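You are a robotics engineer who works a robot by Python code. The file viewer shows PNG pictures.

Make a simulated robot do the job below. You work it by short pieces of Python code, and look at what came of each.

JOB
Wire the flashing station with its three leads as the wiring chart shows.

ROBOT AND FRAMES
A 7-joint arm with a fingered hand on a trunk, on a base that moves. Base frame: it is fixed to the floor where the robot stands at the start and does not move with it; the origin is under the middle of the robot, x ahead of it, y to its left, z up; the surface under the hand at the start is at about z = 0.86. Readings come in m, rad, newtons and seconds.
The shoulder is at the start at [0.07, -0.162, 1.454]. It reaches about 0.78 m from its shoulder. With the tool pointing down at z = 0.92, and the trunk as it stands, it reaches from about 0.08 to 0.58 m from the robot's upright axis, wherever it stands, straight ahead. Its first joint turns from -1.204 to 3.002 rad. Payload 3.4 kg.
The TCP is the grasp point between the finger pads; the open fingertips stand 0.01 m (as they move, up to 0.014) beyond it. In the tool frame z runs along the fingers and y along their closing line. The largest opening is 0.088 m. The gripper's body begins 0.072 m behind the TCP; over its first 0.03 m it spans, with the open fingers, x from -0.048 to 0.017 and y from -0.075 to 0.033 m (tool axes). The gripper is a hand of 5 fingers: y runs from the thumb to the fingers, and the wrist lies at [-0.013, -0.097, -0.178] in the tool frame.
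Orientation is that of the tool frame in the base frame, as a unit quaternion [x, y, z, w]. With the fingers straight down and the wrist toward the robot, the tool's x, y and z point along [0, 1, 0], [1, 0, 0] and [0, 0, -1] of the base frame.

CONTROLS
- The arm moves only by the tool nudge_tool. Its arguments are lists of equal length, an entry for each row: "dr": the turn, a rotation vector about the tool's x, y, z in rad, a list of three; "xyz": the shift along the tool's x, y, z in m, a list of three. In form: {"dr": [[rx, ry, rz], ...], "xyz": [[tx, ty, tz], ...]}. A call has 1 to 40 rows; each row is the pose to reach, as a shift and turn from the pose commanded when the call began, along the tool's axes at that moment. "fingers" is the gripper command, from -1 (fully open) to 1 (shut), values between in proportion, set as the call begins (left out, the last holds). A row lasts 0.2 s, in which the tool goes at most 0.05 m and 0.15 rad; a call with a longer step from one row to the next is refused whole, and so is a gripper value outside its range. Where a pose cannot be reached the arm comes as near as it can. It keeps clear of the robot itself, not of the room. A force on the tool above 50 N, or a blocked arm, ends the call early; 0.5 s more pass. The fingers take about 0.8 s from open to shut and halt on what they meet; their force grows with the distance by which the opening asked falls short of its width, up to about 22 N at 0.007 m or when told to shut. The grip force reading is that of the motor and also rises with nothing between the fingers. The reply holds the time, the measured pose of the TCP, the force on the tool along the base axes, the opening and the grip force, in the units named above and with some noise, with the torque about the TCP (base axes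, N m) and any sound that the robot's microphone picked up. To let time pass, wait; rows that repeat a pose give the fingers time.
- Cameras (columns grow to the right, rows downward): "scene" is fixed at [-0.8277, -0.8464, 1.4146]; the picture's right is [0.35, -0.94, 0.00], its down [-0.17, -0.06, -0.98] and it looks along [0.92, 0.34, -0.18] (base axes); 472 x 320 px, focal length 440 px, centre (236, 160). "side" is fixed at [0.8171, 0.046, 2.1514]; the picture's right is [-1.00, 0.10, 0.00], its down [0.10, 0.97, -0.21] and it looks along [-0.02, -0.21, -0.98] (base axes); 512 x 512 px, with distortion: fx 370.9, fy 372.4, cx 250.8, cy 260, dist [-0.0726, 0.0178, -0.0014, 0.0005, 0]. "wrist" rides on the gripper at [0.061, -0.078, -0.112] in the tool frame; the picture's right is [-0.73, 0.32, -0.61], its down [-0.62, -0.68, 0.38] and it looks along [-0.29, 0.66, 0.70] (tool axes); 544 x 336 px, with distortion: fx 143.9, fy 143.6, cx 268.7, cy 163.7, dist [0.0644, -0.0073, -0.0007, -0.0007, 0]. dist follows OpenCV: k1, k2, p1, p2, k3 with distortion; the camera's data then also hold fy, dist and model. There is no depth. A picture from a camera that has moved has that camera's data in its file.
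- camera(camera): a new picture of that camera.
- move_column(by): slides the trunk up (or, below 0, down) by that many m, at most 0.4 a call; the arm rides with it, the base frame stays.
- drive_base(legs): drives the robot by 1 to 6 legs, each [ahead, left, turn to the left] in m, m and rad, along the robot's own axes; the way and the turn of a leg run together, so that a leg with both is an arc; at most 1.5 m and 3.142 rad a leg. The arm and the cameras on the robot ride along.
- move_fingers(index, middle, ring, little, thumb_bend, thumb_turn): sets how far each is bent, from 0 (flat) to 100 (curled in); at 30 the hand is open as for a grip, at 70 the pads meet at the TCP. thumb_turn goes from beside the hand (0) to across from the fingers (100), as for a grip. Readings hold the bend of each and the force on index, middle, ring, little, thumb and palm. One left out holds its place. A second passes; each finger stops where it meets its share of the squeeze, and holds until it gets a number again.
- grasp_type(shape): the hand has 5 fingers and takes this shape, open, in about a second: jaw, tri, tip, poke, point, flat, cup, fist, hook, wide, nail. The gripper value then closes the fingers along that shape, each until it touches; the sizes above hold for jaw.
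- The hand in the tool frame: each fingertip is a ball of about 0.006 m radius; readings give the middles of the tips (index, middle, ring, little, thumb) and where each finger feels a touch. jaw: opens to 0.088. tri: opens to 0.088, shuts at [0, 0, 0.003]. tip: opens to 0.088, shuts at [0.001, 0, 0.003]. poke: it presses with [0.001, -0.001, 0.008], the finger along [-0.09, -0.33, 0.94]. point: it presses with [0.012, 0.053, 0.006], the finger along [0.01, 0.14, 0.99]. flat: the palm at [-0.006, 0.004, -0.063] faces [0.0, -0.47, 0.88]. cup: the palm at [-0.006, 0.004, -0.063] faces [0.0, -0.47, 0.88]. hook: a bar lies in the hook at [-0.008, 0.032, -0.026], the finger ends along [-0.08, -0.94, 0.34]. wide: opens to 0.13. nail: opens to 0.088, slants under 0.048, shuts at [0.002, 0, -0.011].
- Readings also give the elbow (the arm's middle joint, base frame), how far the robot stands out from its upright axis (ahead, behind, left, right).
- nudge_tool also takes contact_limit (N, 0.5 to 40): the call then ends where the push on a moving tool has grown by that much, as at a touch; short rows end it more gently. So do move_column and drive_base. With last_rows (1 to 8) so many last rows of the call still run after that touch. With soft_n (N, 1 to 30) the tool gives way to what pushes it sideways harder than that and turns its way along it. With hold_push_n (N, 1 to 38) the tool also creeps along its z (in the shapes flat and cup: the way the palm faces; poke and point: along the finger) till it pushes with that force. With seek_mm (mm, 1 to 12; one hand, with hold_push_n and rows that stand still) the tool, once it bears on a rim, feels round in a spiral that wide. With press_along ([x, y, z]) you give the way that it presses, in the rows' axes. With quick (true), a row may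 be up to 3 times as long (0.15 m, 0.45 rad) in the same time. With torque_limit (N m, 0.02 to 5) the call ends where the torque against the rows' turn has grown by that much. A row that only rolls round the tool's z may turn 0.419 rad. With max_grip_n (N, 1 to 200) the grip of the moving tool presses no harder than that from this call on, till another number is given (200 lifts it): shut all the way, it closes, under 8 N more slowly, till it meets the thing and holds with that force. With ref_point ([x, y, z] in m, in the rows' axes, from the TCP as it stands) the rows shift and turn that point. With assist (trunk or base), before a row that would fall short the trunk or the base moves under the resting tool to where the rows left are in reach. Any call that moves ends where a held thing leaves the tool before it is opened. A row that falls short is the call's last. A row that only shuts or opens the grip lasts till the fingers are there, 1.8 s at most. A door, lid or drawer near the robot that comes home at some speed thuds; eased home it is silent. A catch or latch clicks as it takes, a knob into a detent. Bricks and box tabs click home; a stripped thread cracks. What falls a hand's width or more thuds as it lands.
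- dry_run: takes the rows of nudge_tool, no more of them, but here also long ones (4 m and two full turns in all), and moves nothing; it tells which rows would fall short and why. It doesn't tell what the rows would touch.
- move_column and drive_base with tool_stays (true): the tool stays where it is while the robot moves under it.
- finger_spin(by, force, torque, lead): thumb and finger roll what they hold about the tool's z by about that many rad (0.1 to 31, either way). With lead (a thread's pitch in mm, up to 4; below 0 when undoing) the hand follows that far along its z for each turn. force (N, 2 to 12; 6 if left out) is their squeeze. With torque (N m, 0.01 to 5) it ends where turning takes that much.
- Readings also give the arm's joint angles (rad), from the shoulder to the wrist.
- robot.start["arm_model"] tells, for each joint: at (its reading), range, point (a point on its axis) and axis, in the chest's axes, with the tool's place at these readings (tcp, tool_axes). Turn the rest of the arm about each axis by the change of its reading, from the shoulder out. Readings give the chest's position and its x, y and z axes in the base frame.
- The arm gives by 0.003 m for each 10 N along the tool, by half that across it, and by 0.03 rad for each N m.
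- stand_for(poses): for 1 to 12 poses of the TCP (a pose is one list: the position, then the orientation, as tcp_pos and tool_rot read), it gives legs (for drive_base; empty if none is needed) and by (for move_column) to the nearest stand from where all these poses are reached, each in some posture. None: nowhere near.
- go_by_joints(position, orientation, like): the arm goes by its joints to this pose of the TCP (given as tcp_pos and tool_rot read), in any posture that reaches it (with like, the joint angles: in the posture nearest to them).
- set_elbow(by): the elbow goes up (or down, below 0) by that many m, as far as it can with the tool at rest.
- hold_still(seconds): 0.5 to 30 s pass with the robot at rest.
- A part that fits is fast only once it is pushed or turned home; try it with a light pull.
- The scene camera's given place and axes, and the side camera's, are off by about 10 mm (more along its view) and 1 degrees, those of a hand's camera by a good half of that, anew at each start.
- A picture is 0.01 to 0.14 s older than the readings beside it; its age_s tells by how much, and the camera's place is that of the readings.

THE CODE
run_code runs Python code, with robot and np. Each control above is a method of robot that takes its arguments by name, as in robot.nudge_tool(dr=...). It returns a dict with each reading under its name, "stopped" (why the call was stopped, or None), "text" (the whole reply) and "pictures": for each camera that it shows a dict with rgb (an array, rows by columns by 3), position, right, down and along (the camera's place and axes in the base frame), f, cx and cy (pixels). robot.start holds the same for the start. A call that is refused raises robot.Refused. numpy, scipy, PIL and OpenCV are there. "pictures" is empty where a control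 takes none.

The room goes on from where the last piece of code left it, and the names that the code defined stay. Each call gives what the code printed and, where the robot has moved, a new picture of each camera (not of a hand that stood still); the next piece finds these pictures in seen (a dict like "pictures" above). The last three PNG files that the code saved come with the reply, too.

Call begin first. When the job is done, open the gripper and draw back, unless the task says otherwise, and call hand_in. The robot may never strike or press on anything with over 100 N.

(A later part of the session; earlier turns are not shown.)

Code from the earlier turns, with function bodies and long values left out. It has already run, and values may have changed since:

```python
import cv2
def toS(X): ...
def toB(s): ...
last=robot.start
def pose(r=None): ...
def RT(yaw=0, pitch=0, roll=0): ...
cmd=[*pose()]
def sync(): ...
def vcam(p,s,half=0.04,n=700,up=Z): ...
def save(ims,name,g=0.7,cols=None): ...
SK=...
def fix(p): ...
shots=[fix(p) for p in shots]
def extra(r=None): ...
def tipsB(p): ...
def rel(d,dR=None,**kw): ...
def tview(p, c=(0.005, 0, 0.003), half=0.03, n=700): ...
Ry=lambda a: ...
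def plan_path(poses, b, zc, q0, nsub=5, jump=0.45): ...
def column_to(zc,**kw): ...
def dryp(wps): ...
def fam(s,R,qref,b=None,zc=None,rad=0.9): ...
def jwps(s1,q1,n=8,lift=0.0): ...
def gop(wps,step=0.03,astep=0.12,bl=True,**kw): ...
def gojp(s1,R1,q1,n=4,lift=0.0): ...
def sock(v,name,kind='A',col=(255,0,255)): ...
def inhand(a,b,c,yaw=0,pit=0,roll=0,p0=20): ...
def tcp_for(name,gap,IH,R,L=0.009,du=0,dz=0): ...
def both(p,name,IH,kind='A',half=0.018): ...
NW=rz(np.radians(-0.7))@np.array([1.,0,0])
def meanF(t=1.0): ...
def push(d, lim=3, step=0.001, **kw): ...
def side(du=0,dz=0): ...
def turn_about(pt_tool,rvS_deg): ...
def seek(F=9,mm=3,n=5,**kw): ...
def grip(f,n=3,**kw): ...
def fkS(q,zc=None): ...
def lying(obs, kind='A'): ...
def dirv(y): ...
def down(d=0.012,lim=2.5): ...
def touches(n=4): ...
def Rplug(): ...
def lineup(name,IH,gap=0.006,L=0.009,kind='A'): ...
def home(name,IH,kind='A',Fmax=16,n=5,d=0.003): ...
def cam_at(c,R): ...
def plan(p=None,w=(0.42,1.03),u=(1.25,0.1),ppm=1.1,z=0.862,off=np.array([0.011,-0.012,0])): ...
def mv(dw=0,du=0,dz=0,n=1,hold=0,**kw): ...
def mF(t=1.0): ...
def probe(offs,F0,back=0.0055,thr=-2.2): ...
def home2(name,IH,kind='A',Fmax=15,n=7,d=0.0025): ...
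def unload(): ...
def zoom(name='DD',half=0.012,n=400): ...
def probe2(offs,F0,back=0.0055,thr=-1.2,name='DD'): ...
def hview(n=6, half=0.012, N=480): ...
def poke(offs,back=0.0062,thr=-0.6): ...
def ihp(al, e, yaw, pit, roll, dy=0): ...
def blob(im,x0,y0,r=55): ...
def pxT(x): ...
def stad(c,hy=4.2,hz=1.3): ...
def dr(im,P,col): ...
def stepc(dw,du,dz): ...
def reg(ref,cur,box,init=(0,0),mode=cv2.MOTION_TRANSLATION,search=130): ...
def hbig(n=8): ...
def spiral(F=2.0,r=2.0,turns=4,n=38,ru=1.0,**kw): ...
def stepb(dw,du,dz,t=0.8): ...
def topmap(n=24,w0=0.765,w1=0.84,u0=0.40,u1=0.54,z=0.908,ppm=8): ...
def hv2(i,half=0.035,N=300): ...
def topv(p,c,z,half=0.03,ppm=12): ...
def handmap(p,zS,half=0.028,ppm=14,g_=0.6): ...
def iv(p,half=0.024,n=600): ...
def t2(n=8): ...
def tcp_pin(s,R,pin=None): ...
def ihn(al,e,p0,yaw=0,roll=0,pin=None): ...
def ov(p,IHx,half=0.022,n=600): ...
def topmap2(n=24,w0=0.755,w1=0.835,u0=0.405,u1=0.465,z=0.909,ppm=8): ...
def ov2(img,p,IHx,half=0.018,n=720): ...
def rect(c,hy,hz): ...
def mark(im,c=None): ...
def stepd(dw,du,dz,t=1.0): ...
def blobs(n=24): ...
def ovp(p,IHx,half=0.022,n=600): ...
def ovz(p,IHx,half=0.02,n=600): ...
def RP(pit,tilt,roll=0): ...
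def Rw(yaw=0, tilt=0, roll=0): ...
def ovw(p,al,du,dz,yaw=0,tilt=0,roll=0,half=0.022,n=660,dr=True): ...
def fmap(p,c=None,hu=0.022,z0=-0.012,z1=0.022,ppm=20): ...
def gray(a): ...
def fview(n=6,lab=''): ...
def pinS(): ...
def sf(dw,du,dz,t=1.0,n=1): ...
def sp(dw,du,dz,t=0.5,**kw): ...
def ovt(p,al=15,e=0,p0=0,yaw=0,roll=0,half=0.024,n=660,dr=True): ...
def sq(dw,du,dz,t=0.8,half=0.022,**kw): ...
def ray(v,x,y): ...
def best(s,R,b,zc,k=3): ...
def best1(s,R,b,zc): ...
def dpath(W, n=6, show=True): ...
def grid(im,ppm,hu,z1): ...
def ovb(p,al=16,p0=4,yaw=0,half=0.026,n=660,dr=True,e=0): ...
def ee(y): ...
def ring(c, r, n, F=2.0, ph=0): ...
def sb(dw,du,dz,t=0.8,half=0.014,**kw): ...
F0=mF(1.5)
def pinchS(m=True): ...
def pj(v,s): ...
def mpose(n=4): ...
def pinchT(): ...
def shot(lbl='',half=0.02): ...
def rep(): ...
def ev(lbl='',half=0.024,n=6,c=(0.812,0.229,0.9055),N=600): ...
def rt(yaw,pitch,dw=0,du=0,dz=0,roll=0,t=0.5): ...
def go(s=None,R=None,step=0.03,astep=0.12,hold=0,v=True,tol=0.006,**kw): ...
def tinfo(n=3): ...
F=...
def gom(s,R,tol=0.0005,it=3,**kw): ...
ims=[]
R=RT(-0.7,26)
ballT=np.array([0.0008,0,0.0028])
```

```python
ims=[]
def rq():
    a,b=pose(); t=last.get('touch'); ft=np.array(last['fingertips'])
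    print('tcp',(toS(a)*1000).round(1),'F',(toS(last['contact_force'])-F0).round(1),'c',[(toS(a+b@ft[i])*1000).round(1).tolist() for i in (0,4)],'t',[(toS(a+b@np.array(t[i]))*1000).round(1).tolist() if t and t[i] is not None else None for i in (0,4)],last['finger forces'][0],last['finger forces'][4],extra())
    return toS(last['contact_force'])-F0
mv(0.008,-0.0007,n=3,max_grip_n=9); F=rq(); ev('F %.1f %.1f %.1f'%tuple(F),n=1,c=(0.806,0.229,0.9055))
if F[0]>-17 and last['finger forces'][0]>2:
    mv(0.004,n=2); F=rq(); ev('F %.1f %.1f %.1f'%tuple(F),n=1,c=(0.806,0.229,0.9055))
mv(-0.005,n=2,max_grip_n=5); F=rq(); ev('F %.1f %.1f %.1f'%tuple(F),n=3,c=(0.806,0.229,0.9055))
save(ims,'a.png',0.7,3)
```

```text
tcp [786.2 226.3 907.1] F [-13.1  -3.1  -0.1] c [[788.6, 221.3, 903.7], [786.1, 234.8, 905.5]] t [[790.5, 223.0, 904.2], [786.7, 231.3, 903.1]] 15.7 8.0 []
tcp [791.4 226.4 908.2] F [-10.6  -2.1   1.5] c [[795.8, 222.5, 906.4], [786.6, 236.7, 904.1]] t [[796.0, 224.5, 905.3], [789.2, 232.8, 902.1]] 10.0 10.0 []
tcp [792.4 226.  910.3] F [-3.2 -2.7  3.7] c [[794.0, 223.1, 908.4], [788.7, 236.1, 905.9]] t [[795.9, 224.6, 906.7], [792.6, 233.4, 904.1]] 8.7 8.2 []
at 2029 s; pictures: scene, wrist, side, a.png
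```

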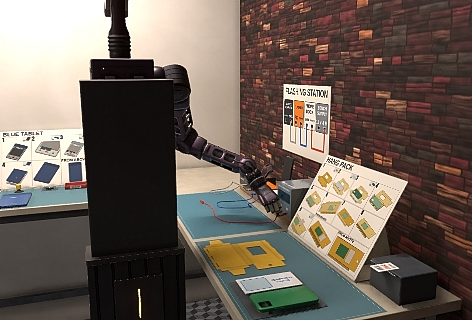

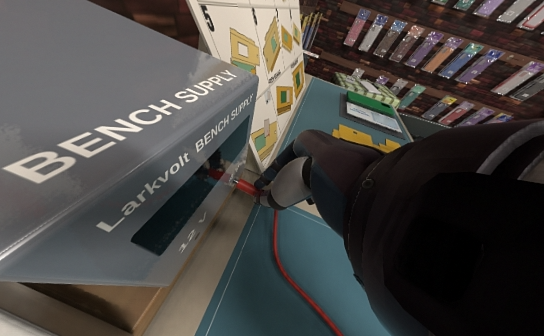

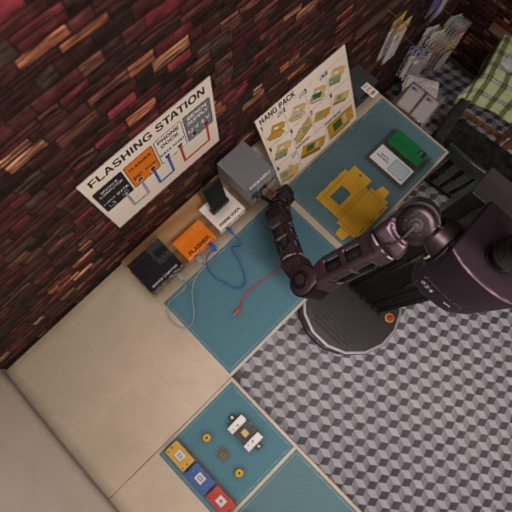

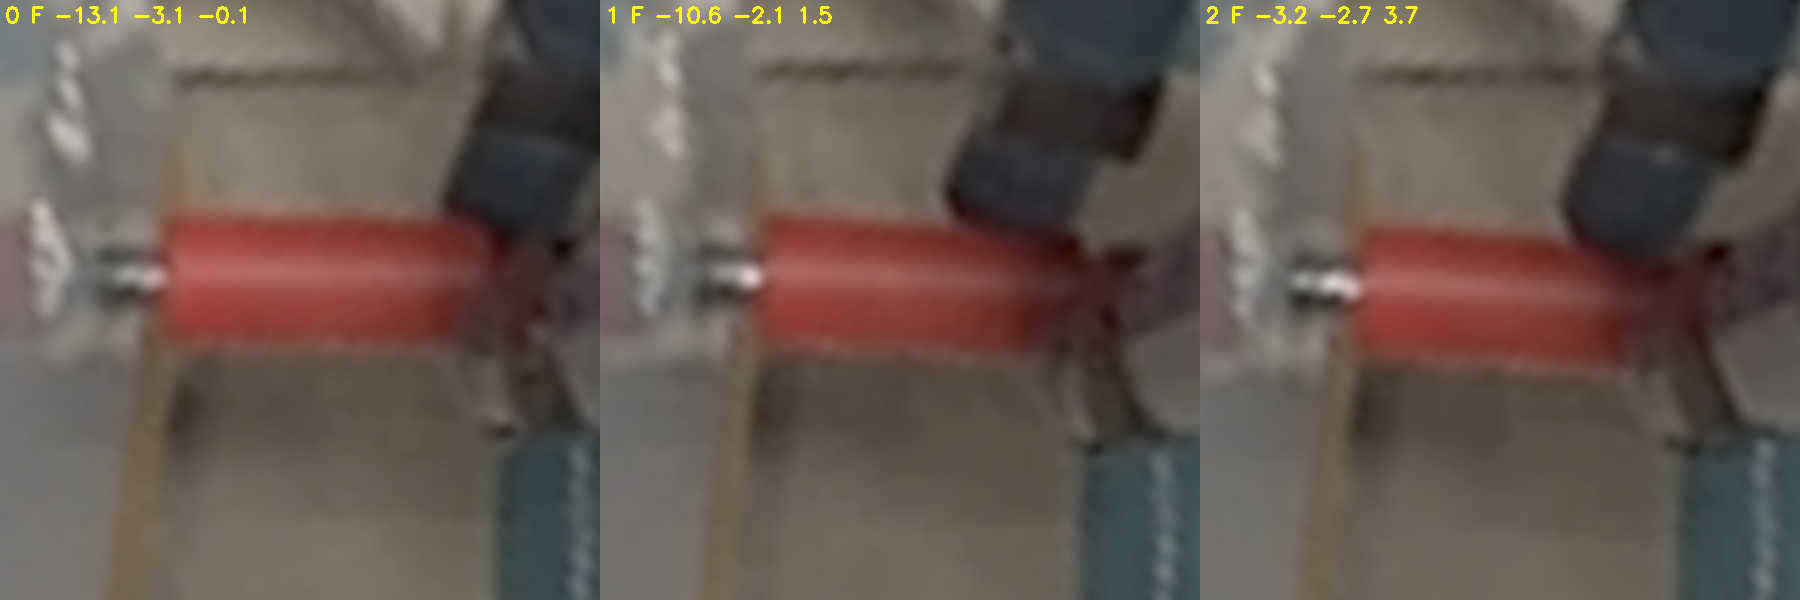

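```python
ims=[]
grip(0.55,n=3,max_grip_n=4); sync(); ev(n=3,c=(0.806,0.229,0.9055))
R=RT(-7,26)
gom(tcp_pin([0.7865,0.2285,0.9050],R,ballT),R,step=0.008)
grip(1,n=3,max_grip_n=4); tinfo(2); ev(n=3,c=(0.802,0.229,0.9055))
save(ims,'a.png',0.7,2)
```

```text
t 2031.5 stop None S [0.7926 0.2264 0.9098] F [-0.5  0.  -0.4] open 0.0217 grip 0.0 q [ 0.87  0.17  2.2   1.6  -1.43 -0.6   1.57]
tips [[0.0001, 0.0172, 0.0029], [-0.0075, -0.0036, -0.0398], [-0.0001, -0.0165, 0.0033]] ff [0.1, 0.0, 0.0, 0.1, 0.0, 0.0] bend [60.0, 93.0, 95.0, 96.0, 60.0, 100.0] {} []
at [784.8 228.5 906.8] err [ 1.3 -0.5 -0.3]
t 2038.6 stop None S [0.7845 0.2284 0.9069] F [-0.9  0.5  0.8] open 0.0001 grip 3.2 q [ 0.87  0.17  2.18  1.56 -1.57 -0.67  1.78]
tips [[0.0012, 0.008, 0.0041], [-0.0073, -0.003, -0.0439], [0.0, -0.0081, 0.0029]] ff [3.1, 0.1, 0.0, 0.0, 3.6, 0.1] bend [66.0, 97.0, 98.0, 99.0, 70.0, 100.0] {'touch': [[0.0019, 0.005, 0.0041], None, None, None, [0.0022, -0.0039, 0.0036]]} []
centres [[786.4, 219.9, 903.7], [786.7, 236.1, 904.2]] touch [[787.7, 223.7, 904.2], [788.5, 231.4, 904.1]] [2.9, 0.0, 0.0, 0.0, 3.8, 0.1] 0.0001 [-1.5  0.6  0.6]
at 2040 s; pictures: scene, wrist, side, a.png
```

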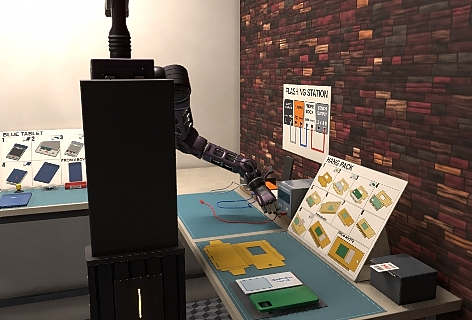

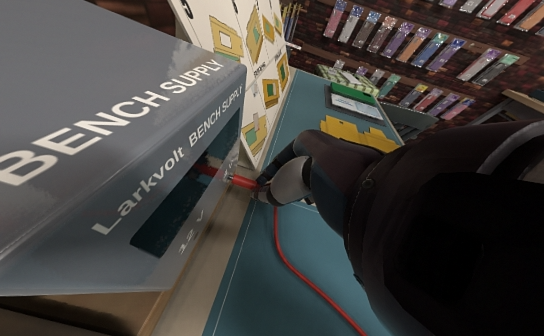

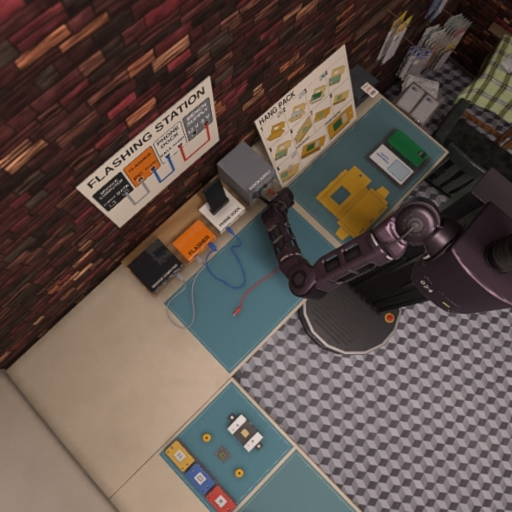

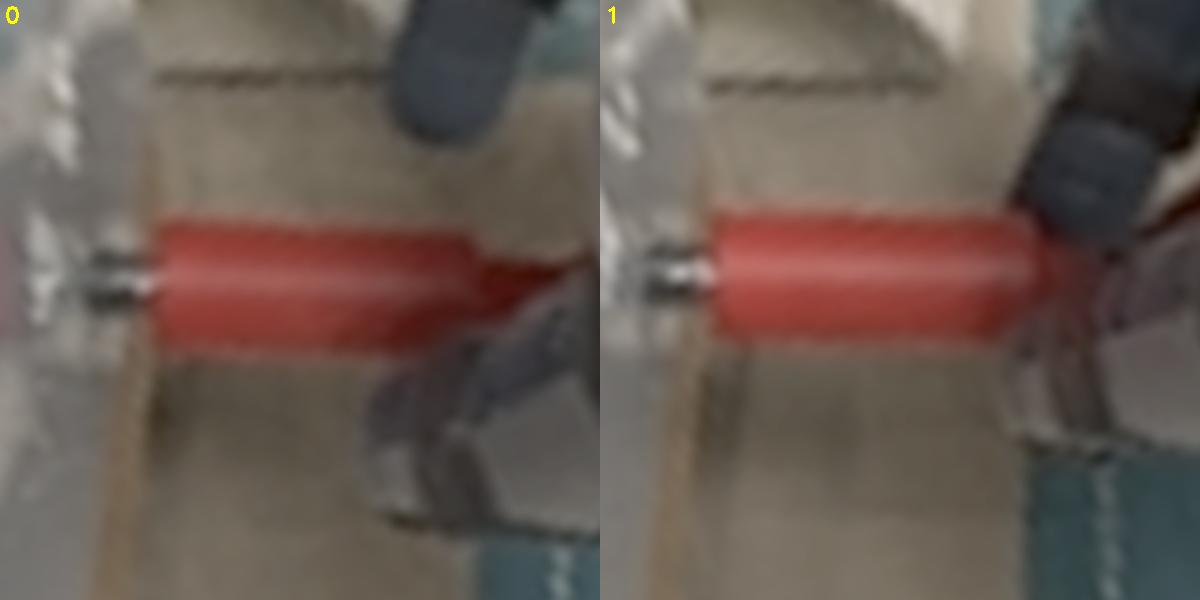

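```python
ims=[]
mv(0.0135,0,0,n=4,max_grip_n=20); F=rq()
p1=robot.camera(camera='wrist')['pictures']['wrist']; p1['tp'],p1['tR']=pose()
mv(-0.007,n=2,max_grip_n=5); F2=rq(); ev('F %.1f %.1f %.1f'%tuple(F2),n=3,c=(0.806,0.229,0.9055))
p=fix(p1); c=(0.806,0.229,0.9055); d=toB(c)-p['position']; d/=np.linalg.norm(d); up=np.cross(-toB(NW),d)
ims.insert(0,vcam(p,c,0.024,600,up=up if up[2]>0 else -up)['rgb'])
save(ims,'a.png',0.7,2)
```

```text
tcp [788.6 226.4 906.3] F [-18.5  -1.3   1.3] c [[790.0, 217.2, 903.7], [785.9, 229.5, 903.3]] t [[791.3, 220.3, 903.1], [787.3, 226.6, 903.6]] 24.9 17.7 []
tcp [788.1 227.3 906. ] F [-8.7 -0.8  0.9] c [[789.6, 218.1, 903.4], [786.9, 232.5, 902.4]] t [[791.3, 220.4, 903.0], [788.4, 228.1, 903.1]] 10.6 8.4 []
at 2042 s; pictures: scene, wrist, side, a.png
```

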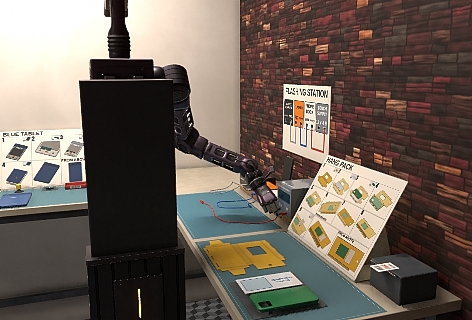

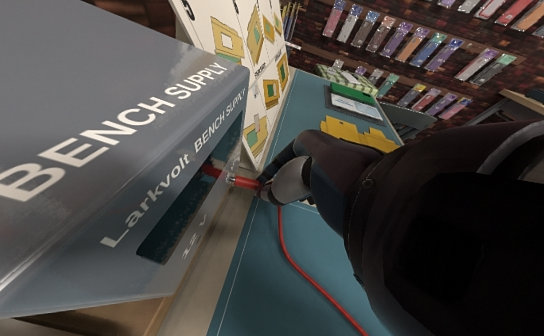

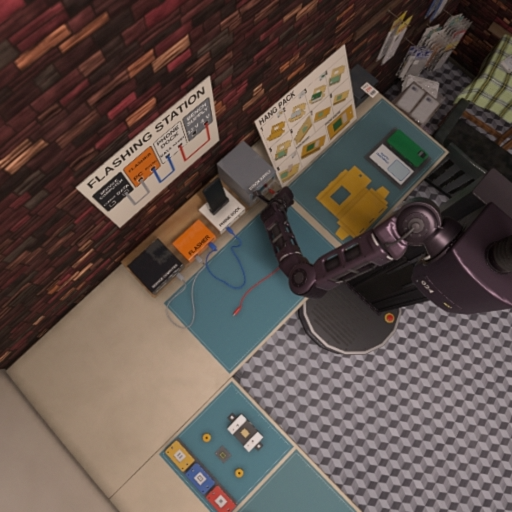

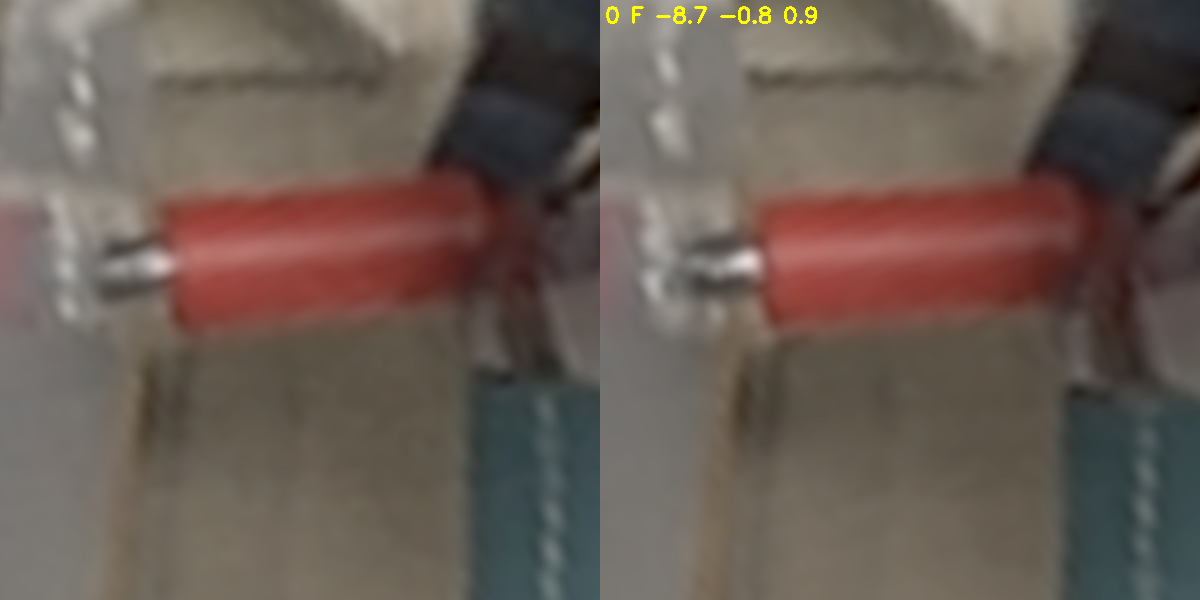

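```python
mv(-0.005,0.002,0.001,n=2); rq()
grip(0.55,n=3,max_grip_n=4); sync(); ims=[]; ev(n=4,c=(0.806,0.229,0.9055))
def bestshots(s,nrm=None,k=4,minang=0.45):
    out=[]
    for i,p in enumerate(shots):
        d=toB(s)-np.array(p['position']); L=np.linalg.norm(d); c=(d/L)@np.array(p['along'])
        if c<0.55: continue
        f=1 if nrm is None else (d/L)@toB(nrm)
        if f<minang: continue
        out.append((L/np.sqrt(f)*c,i,round(L,3),round(f,2)))
    return sorted(out)[:k]
for nm,s in [('4',SK['4']),('12',[0.8235,0.287,0.906]),('DP',SK['DP'])]:
    print(nm,bestshots(s,NW,8))
print('plug2',bestshots([0.606,0.605,0.866],None,8))
save(ims,'a.png',0.7)
```

```text
tcp [786.  229.7 906.4] F [-2.7 -0.8 -0.8] c [[787.7, 221.6, 903.1], [786.8, 236.4, 903.0]] t [[788.3, 225.1, 904.1], [787.3, 231.5, 904.3]] 6.9 6.0 []
t 2043.9 stop None S [0.7858 0.2314 0.9072] F [ 0.3 -0.3 -0.2] open 0.0217 grip 0.1 q [ 0.88  0.18  2.18  1.55 -1.56 -0.69  1.78]
tips [[0.0001, 0.0166, 0.0035], [-0.007, -0.0043, -0.0408], [-0.0004, -0.0168, 0.0021]] ff [0.0, 0.0, 0.0, 0.0, 0.0, 0.0] bend [61.0, 94.0, 95.0, 97.0, 60.0, 100.0] {} []
4 [(np.float64(0.11422042272559758), 262, np.float64(0.152), np.float64(0.77)), (np.float64(0.12408062044223966), 261, np.float64(0.162), np.float64(0.76)), (np.float64(0.1880297837860322), 271, np.float64(0.155), np.float64(0.55)), (np.float64(0.1882865054234209), 270, np.float64(0.156), np.float64(0.55)), (np.float64(0.22251279049458217), 272, np.float64(0.157), np.float64(0.46)), (np.float64(0.25445018265357183), 258, np.float64(0.22), np.float64(0.5)), (np.float64(0.5551319729857395), 0, np.float64(0.447), np.float64(0.64)), (np.float64(0.558212611057598), 1, np.float64(0.449), np.float64(0.64))]
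12 [(np.float64(0.08303461249519281), 234, np.float64(0.124), np.float64(0.7)), (np.float64(0.08381175292457), 161, np.float64(0.114), np.float64(0.6)), (np.float64(0.08480713616569749), 235, np.float64(0.12), np.float64(0.69)), (np.float64(0.08651567773623162), 160, np.float64(0.111), np.float64(0.59)), (np.float64(0.0894628367858384), 159, np.float64(0.109), np.float64(0.55)), (np.float64(0.0956281407746285), 233, np.float64(0.132), np.float64(0.67)), (np.float64(0.11022002639122018), 231, np.float64(0.16), np.float64(0.73)), (np.float64(0.11041864077689081), 232, np.float64(0.159), np.float64(0.73))]
DP [(np.float64(0.10370928407959323), 201, np.float64(0.1), np.float64(0.56)), (np.float64(0.1066095656636306), 97, np.float64(0.136), np.float64(0.56)), (np.float64(0.11453053338236721), 202, np.float64(0.099), np.float64(0.5)), (np.float64(0.11564913772123175), 203, np.float64(0.1), np.float64(0.51)), (np.float64(0.11737150044292771), 204, np.float64(0.1), np.float64(0.5)), (np.float64(0.12090391427520336), 205, np.float64(0.101), np.float64(0.49)), (np.float64(0.12115733421951506), 206, np.float64(0.1), np.float64(0.5)), (np.float64(0.12121525332067613), 126, np.float64(0.162), np.float64(0.6))]
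plug2 [(np.float64(0.12038645086563884), 34, np.float64(0.208), 1), (np.float64(0.12182495099434147), 6, np.float64(0.195), 1), (np.float64(0.13249630935748008), 89, np.float64(0.152), 1), (np.float64(0.13607577163432252), 120, np.float64(0.181), 1), (np.float64(0.13702849296744607), 85, np.float64(0.199), 1), (np.float64(0.1399403385505163), 163, np.float64(0.245), 1), (np.float64(0.14270686321910275), 119, np.float64(0.189), 1), (np.float64(0.14638676738922163), 38, np.float64(0.248), 1)]
at 2044 s; pictures: scene, wrist, side, a.png
```

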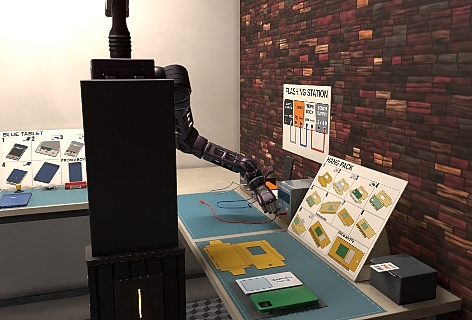

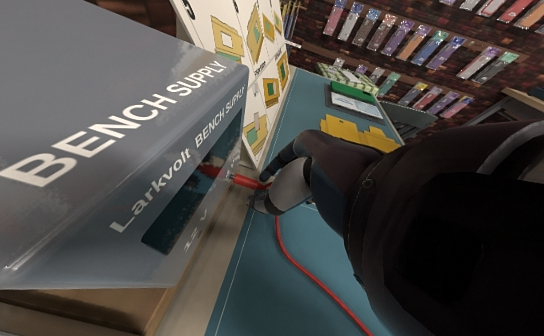

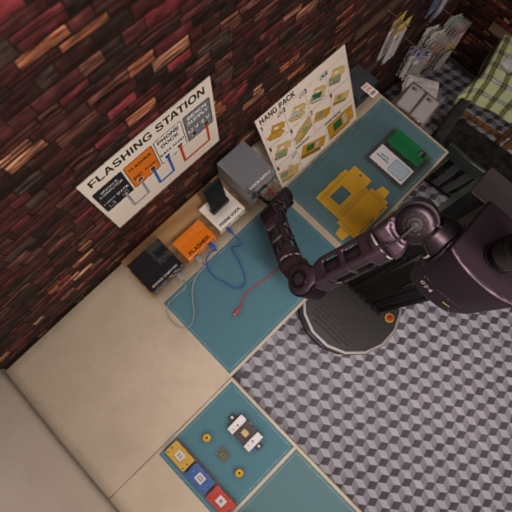

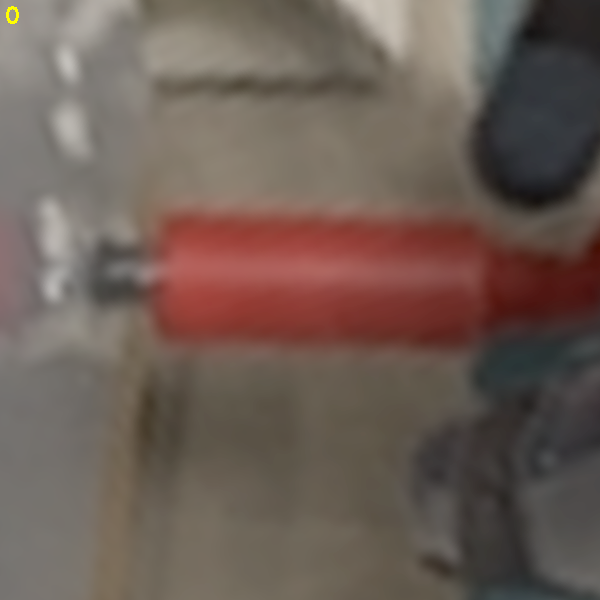

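```python
ims=[]
for i,c in [(262,SK['4']),(261,SK['4']),(271,SK['4']),(234,[0.8235,0.287,0.906]),(161,[0.8235,0.287,0.906]),(201,SK['DP']),(97,SK['DP']),(203,SK['DP'])]:
    im=fmap(shots[i],c,0.015,-0.012,0.018,15).copy(); cv2.putText(im,str(i),(5,22),0,0.7,(255,255,0),2); ims.append(im[:450,:450])
for i in (34,6,89,120):
    im=vcam(shots[i],[0.606,0.605,0.866],0.03,450)['rgb'].copy(); cv2.putText(im,str(i),(5,22),0,0.7,(255,255,0),2); ims.append(im)
save(ims,'a.png',0.7,4)
```

```text
at 2044 s; pictures: a.png
```

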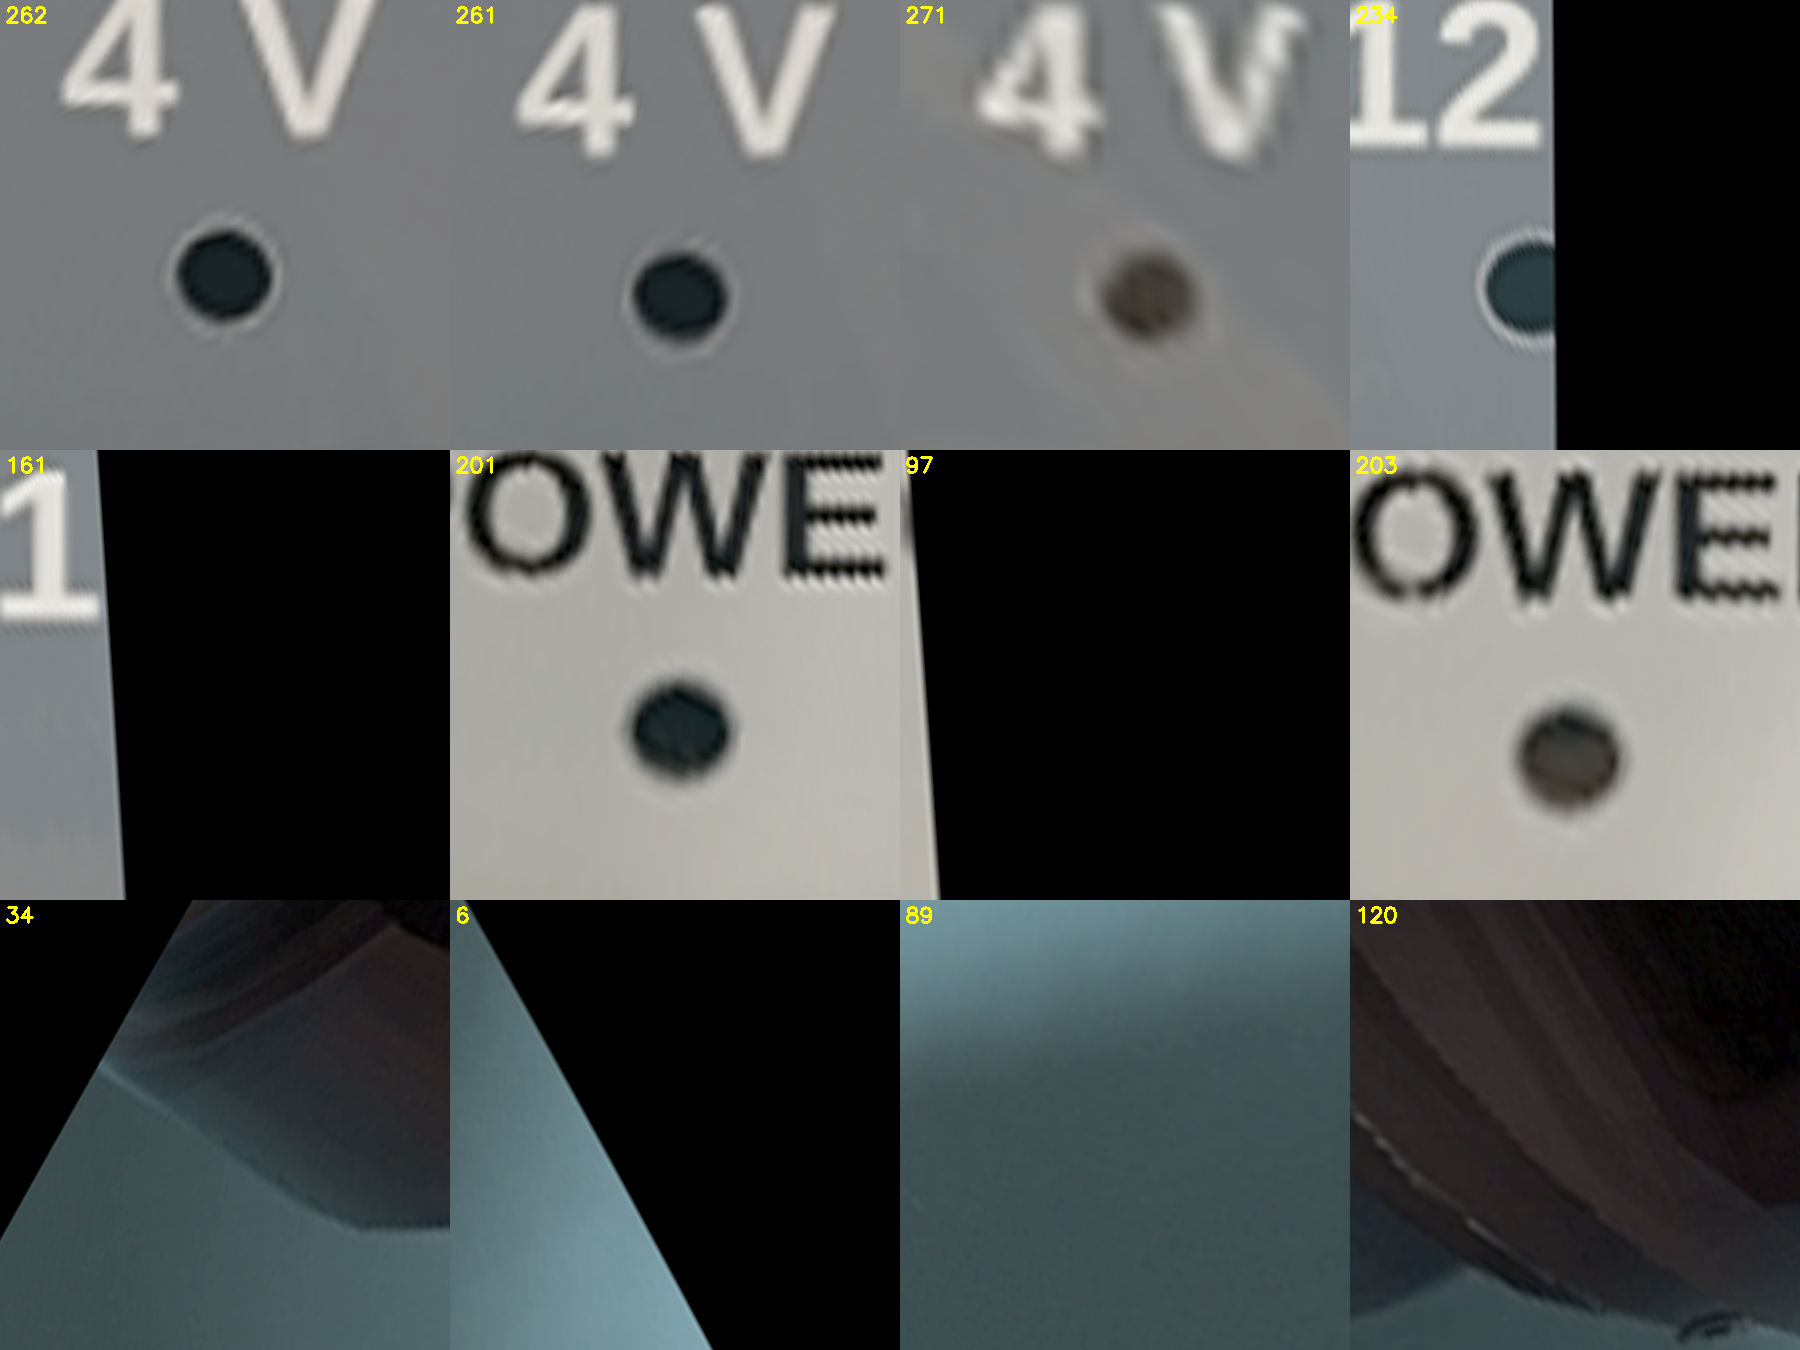

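```python
def blob(im):
    a=im.astype(float); m=(a[...,0]>1.7*a[...,1]+8)&(a[...,0]>1.7*a[...,2]+8)&(a[...,0]>45)
    m[:30]=0
    n,l,stt,cen=cv2.connectedComponentsWithStats(m.astype(np.uint8))
    cand=[i for i in range(1,n) if stt[i,0]>40 and stt[i,4]>3000]
    if not cand: return None
    i=max(cand,key=lambda i:stt[i,4]); m=l==i; x0=np.where(m.sum(0)>60)[0].min()
    xs=np.arange(x0+25,x0+230); xs=xs[xs<m.shape[1]]; top=np.array([np.where(m[:,x])[0].min() if m[:,x].any() else np.nan for x in xs]); bot=np.array([np.where(m[:,x])[0].max() if m[:,x].any() else np.nan for x in xs])
    ok=np.abs((bot-top)-np.nanmedian((bot-top)[:60]))<10
    sl=np.polyfit(xs[ok],((top+bot)/2)[ok],1) if ok.sum()>40 else [np.nan,np.nan]
    return x0,np.degrees(sl[0])
ims=[]
R=RT(-12,26)
gom(tcp_pin([0.7862,0.2283,0.9050],R,ballT),R,step=0.008)
print(blob(ev(n=3,c=(0.806,0.229,0.9055))))
grip(1,n=3,max_grip_n=4); tinfo(2); print(blob(ev(n=3,c=(0.806,0.229,0.9055))))
save(ims,'a.png',0.7,2)
```

```text
at [783.8 229.3 907.4] err [ 0.5 -0.5  1. ]
(np.int64(173), np.float64(1.4628616269240085))
t 2051.4 stop None S [0.7836 0.2296 0.9074] F [-0.5 -0.3 -0.1] open 0.0009 grip 2.9 q [ 0.87  0.19  2.16  1.51 -1.64 -0.76  1.92]
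tips [[0.0008, 0.0073, 0.0042], [-0.0072, -0.0031, -0.0444], [-0.0006, -0.0092, 0.0026]] ff [2.9, 0.0, 0.0, 0.0, 3.5, 0.0] bend [68.0, 96.0, 98.0, 99.0, 69.0, 100.0] {'touch': [[0.001, 0.0018, 0.0039], None, None, None, [0.0017, -0.0048, 0.0039]]} []
centres [[784.6, 221.9, 904.0], [786.1, 238.5, 904.7]] touch [[785.6, 227.2, 904.2], [787.2, 234.2, 903.9]] [2.8, 0.0, 0.1, 0.1, 3.5, 0.0] 0.0008 [-0.8  0.5  0.2]
(np.int64(173), np.float64(1.155157488643875))
at 2052 s; pictures: scene, wrist, side, a.png
```

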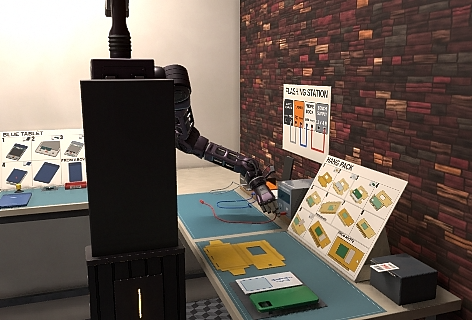

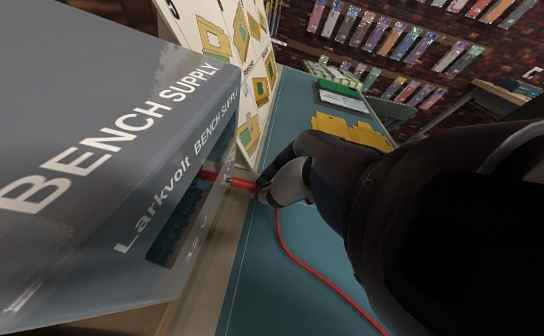

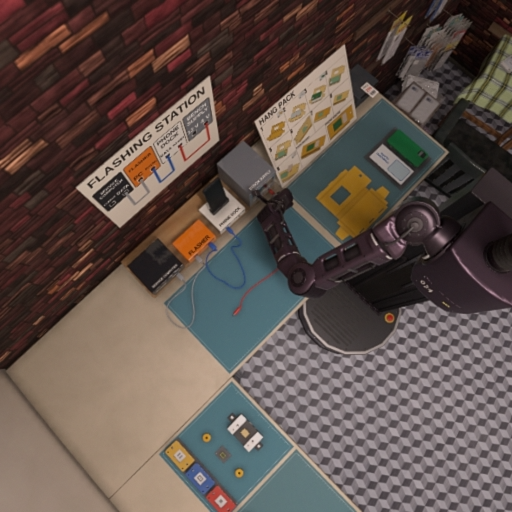

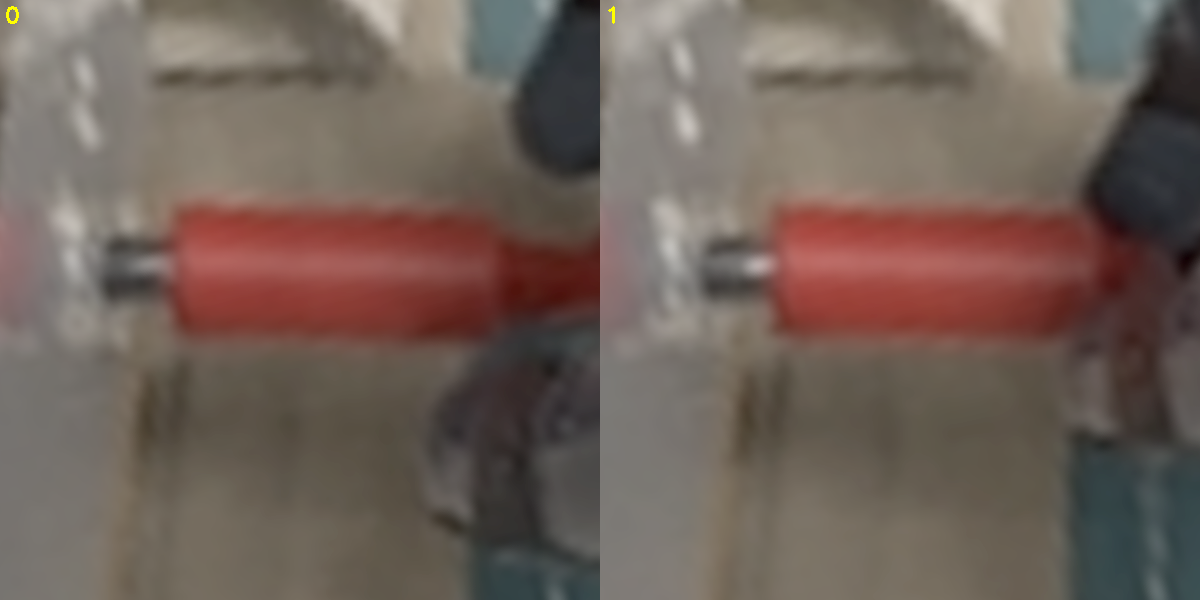

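```python
ims=[]
def tz():
    a,b=pose(); t=last.get('touch')
    if not t or t[0] is None or t[4] is None: return None
    return np.mean([toS(a+b@np.array(t[i])) for i in (0,4)],0)
du=dz=0; x00=None
for k in range(9):
    mv(0.0025 if k else 0.003,du,dz,n=2,max_grip_n=min(22,10+3*k)); F=rq()
    b_=blob(ev('F %.1f %.1f %.1f'%tuple(F),n=2,c=(0.806,0.229,0.9055),N=600)); T=tz(); print('   ',b_,T)
    if T is None or b_ is None or F[0]<-24: break
    ez=T[2]-0.9045; dz=float(np.clip(-0.6*ez,-0.001,0.001))
    if not np.isnan(b_[1]): du=float(np.clip(-0.8*(np.radians(b_[1]-1)*0.033+0.55*ez)/0.84,-0.002,0.002))
    if b_[0]<115: break
mv(-0.008,n=2,max_grip_n=6); rq()
save([cv2.resize(i,(400,400)) for i in ims],'a.png',0.7,5)
```

```text
tcp [785.5 228.8 907.4] F [-2.7 -0.4  0.9] c [[786.5, 222.1, 904.2], [785.7, 236.3, 904.5]] t [[787.9, 225.3, 904.3], [786.6, 231.6, 903.9]] 9.0 9.4 []
    (np.int64(169), np.float64(-0.756790167615463)) [0.7872 0.2285 0.9041]
tcp [785.9 228.  907.5] F [-8.  -1.5 -0.4] c [[787.9, 220.0, 904.6], [785.3, 234.1, 904.3]] t [[789.5, 223.2, 903.3], [785.7, 230.1, 903.6]] 15.9 11.1 []
    (np.int64(163), np.float64(-1.4035235315249641)) [0.7876 0.2266 0.9035]
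tcp [787.3 228.9 908.7] F [-10.2  -1.7  -0.5] c [[788.7, 221.7, 905.0], [786.5, 232.5, 905.8]] t [[789.9, 223.0, 904.5], [786.6, 230.6, 904.8]] 19.0 13.0 []
    (np.int64(176), np.float64(-2.32252577566853)) [0.7883 0.2268 0.9046]
tcp [788.1 231.8 908.9] F [-12.9  -3.1  -0.2] c [[789.1, 223.1, 905.4], [786.1, 234.8, 907.1]] t [[789.3, 225.9, 904.5], [786.1, 231.4, 904.8]] 24.4 14.7 []
    (np.int64(161), np.float64(0.9361213046185748)) [0.7877 0.2287 0.9046]
tcp [797.4 229.7 912.1] F [-2.2 -4.4  3.5] c [[800.1, 229.6, 910.8], [792.0, 227.7, 911.5]] t [None, None] 0.0 0.0 []
    (np.int64(152), np.float64(14.52680007388986)) None
tcp [790.7 231.3 910.3] F [-0.1 -3.6  4.8] c [[793.1, 232.1, 910.7], [785.1, 229.4, 910.4]] t [None, None] 0.1 0.0 []
at 2057 s; pictures: scene, wrist, side, a.png
```

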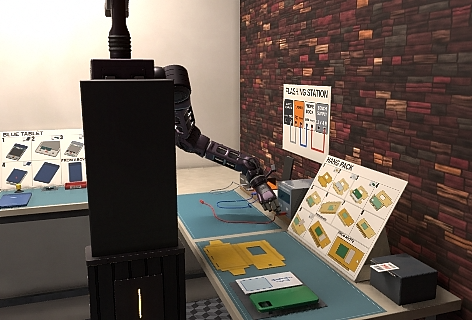

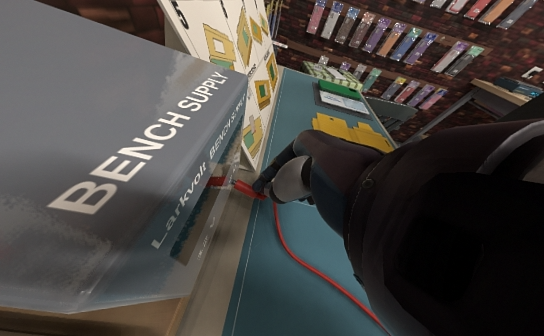

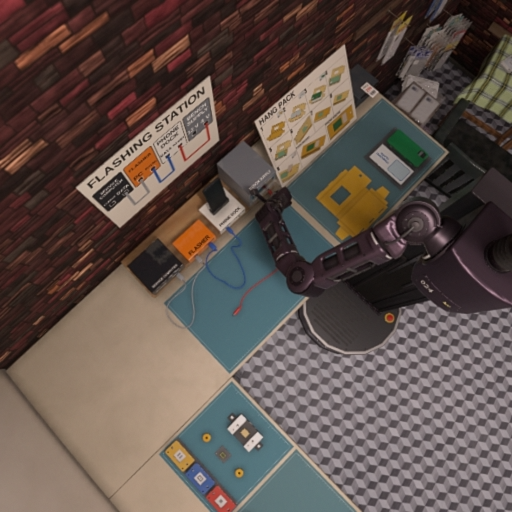

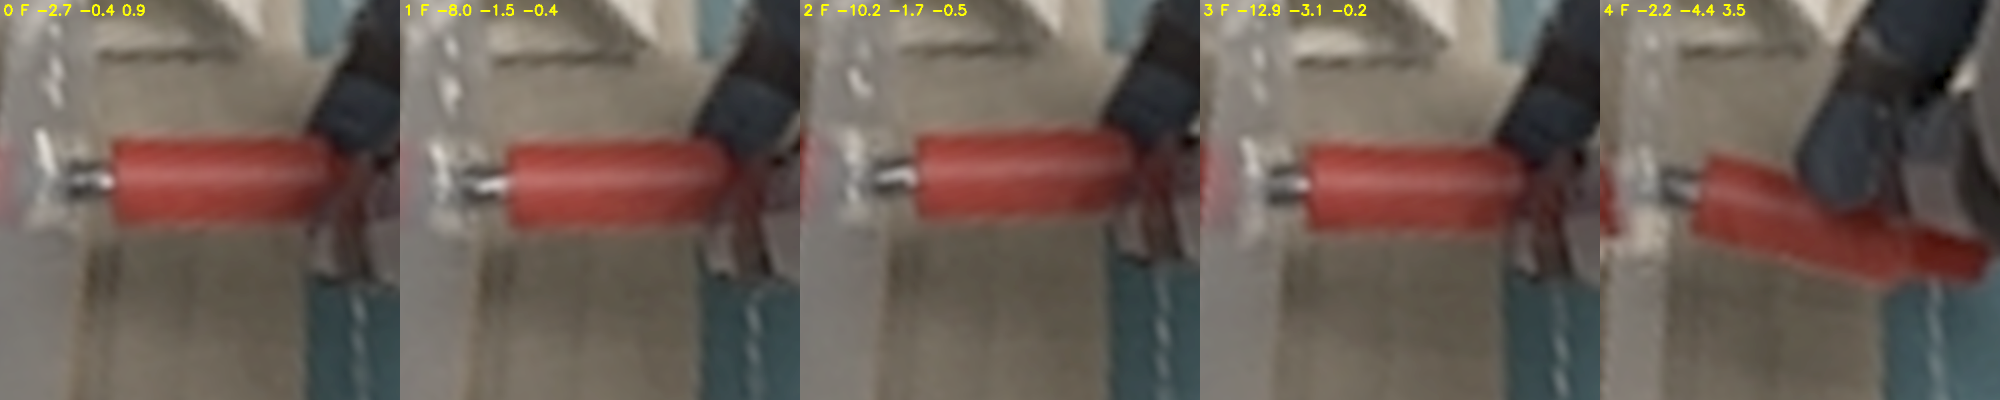

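```python
ims=[]; C6=(0.806,0.229,0.9055)
sync(); mv(0,0,0.010,n=2); grip(0.55,n=3,max_grip_n=4); print(blob(ev(n=3,c=C6)))
R=RT(-5,26)
gom(tcp_pin([0.7965,0.2290,0.9050],R,ballT),R,step=0.008)
print(blob(ev(n=3,c=C6)))
grip(1,n=3,max_grip_n=4); tinfo(2); print(blob(ev(n=3,c=C6)))
save(ims,'a.png',0.7,3)
```

```text
t 2059.6 stop None S [0.7907 0.2341 0.9178] F [ 0.8 -0.6 -0.2] open 0.0207 grip 0.0 q [ 0.9   0.2   2.15  1.53 -1.67 -0.76  1.9 ]
tips [[0.0002, 0.0159, 0.0028], [-0.0071, -0.0045, -0.0394], [0.0004, -0.0163, 0.002]] ff [0.0, 0.1, 0.0, 0.0, 0.0, 0.1] bend [61.0, 93.0, 95.0, 96.0, 61.0, 100.0] {} []
(np.int64(165), np.float64(5.454715274032443))
at [794.2 229.4 906.2] err [ 0.6 -1.   0.7]
(np.int64(155), np.float64(5.826266724107226))
t 2066.9 stop None S [0.794  0.2293 0.9063] F [-0.2 -0.7  0.8] open 0.008 grip 3.9 q [ 0.88  0.2   2.19  1.54 -1.55 -0.65  1.72]
tips [[0.0013, 0.0091, 0.0034], [-0.0073, -0.0036, -0.0446], [0.0004, -0.0114, 0.0017]] ff [3.1, 0.1, 0.0, 0.1, 3.4, 0.1] bend [67.0, 97.0, 98.0, 99.0, 66.0, 100.0] {'touch': [[0.0007, 0.0041, 0.0039], None, None, None, [-0.0001, -0.0052, 0.0016]]} []
centres [[795.9, 220.1, 903.8], [796.1, 240.7, 904.9]] touch [[795.9, 224.4, 904.1], [795.6, 235.2, 904.8]] [3.3, 0.0, 0.1, 0.0, 3.2, 0.0] 0.008 [-0.3  0.   0. ]
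(np.int64(162), np.float64(-0.5617726922317097))
at 2068 s; pictures: scene, wrist, side, a.png
```

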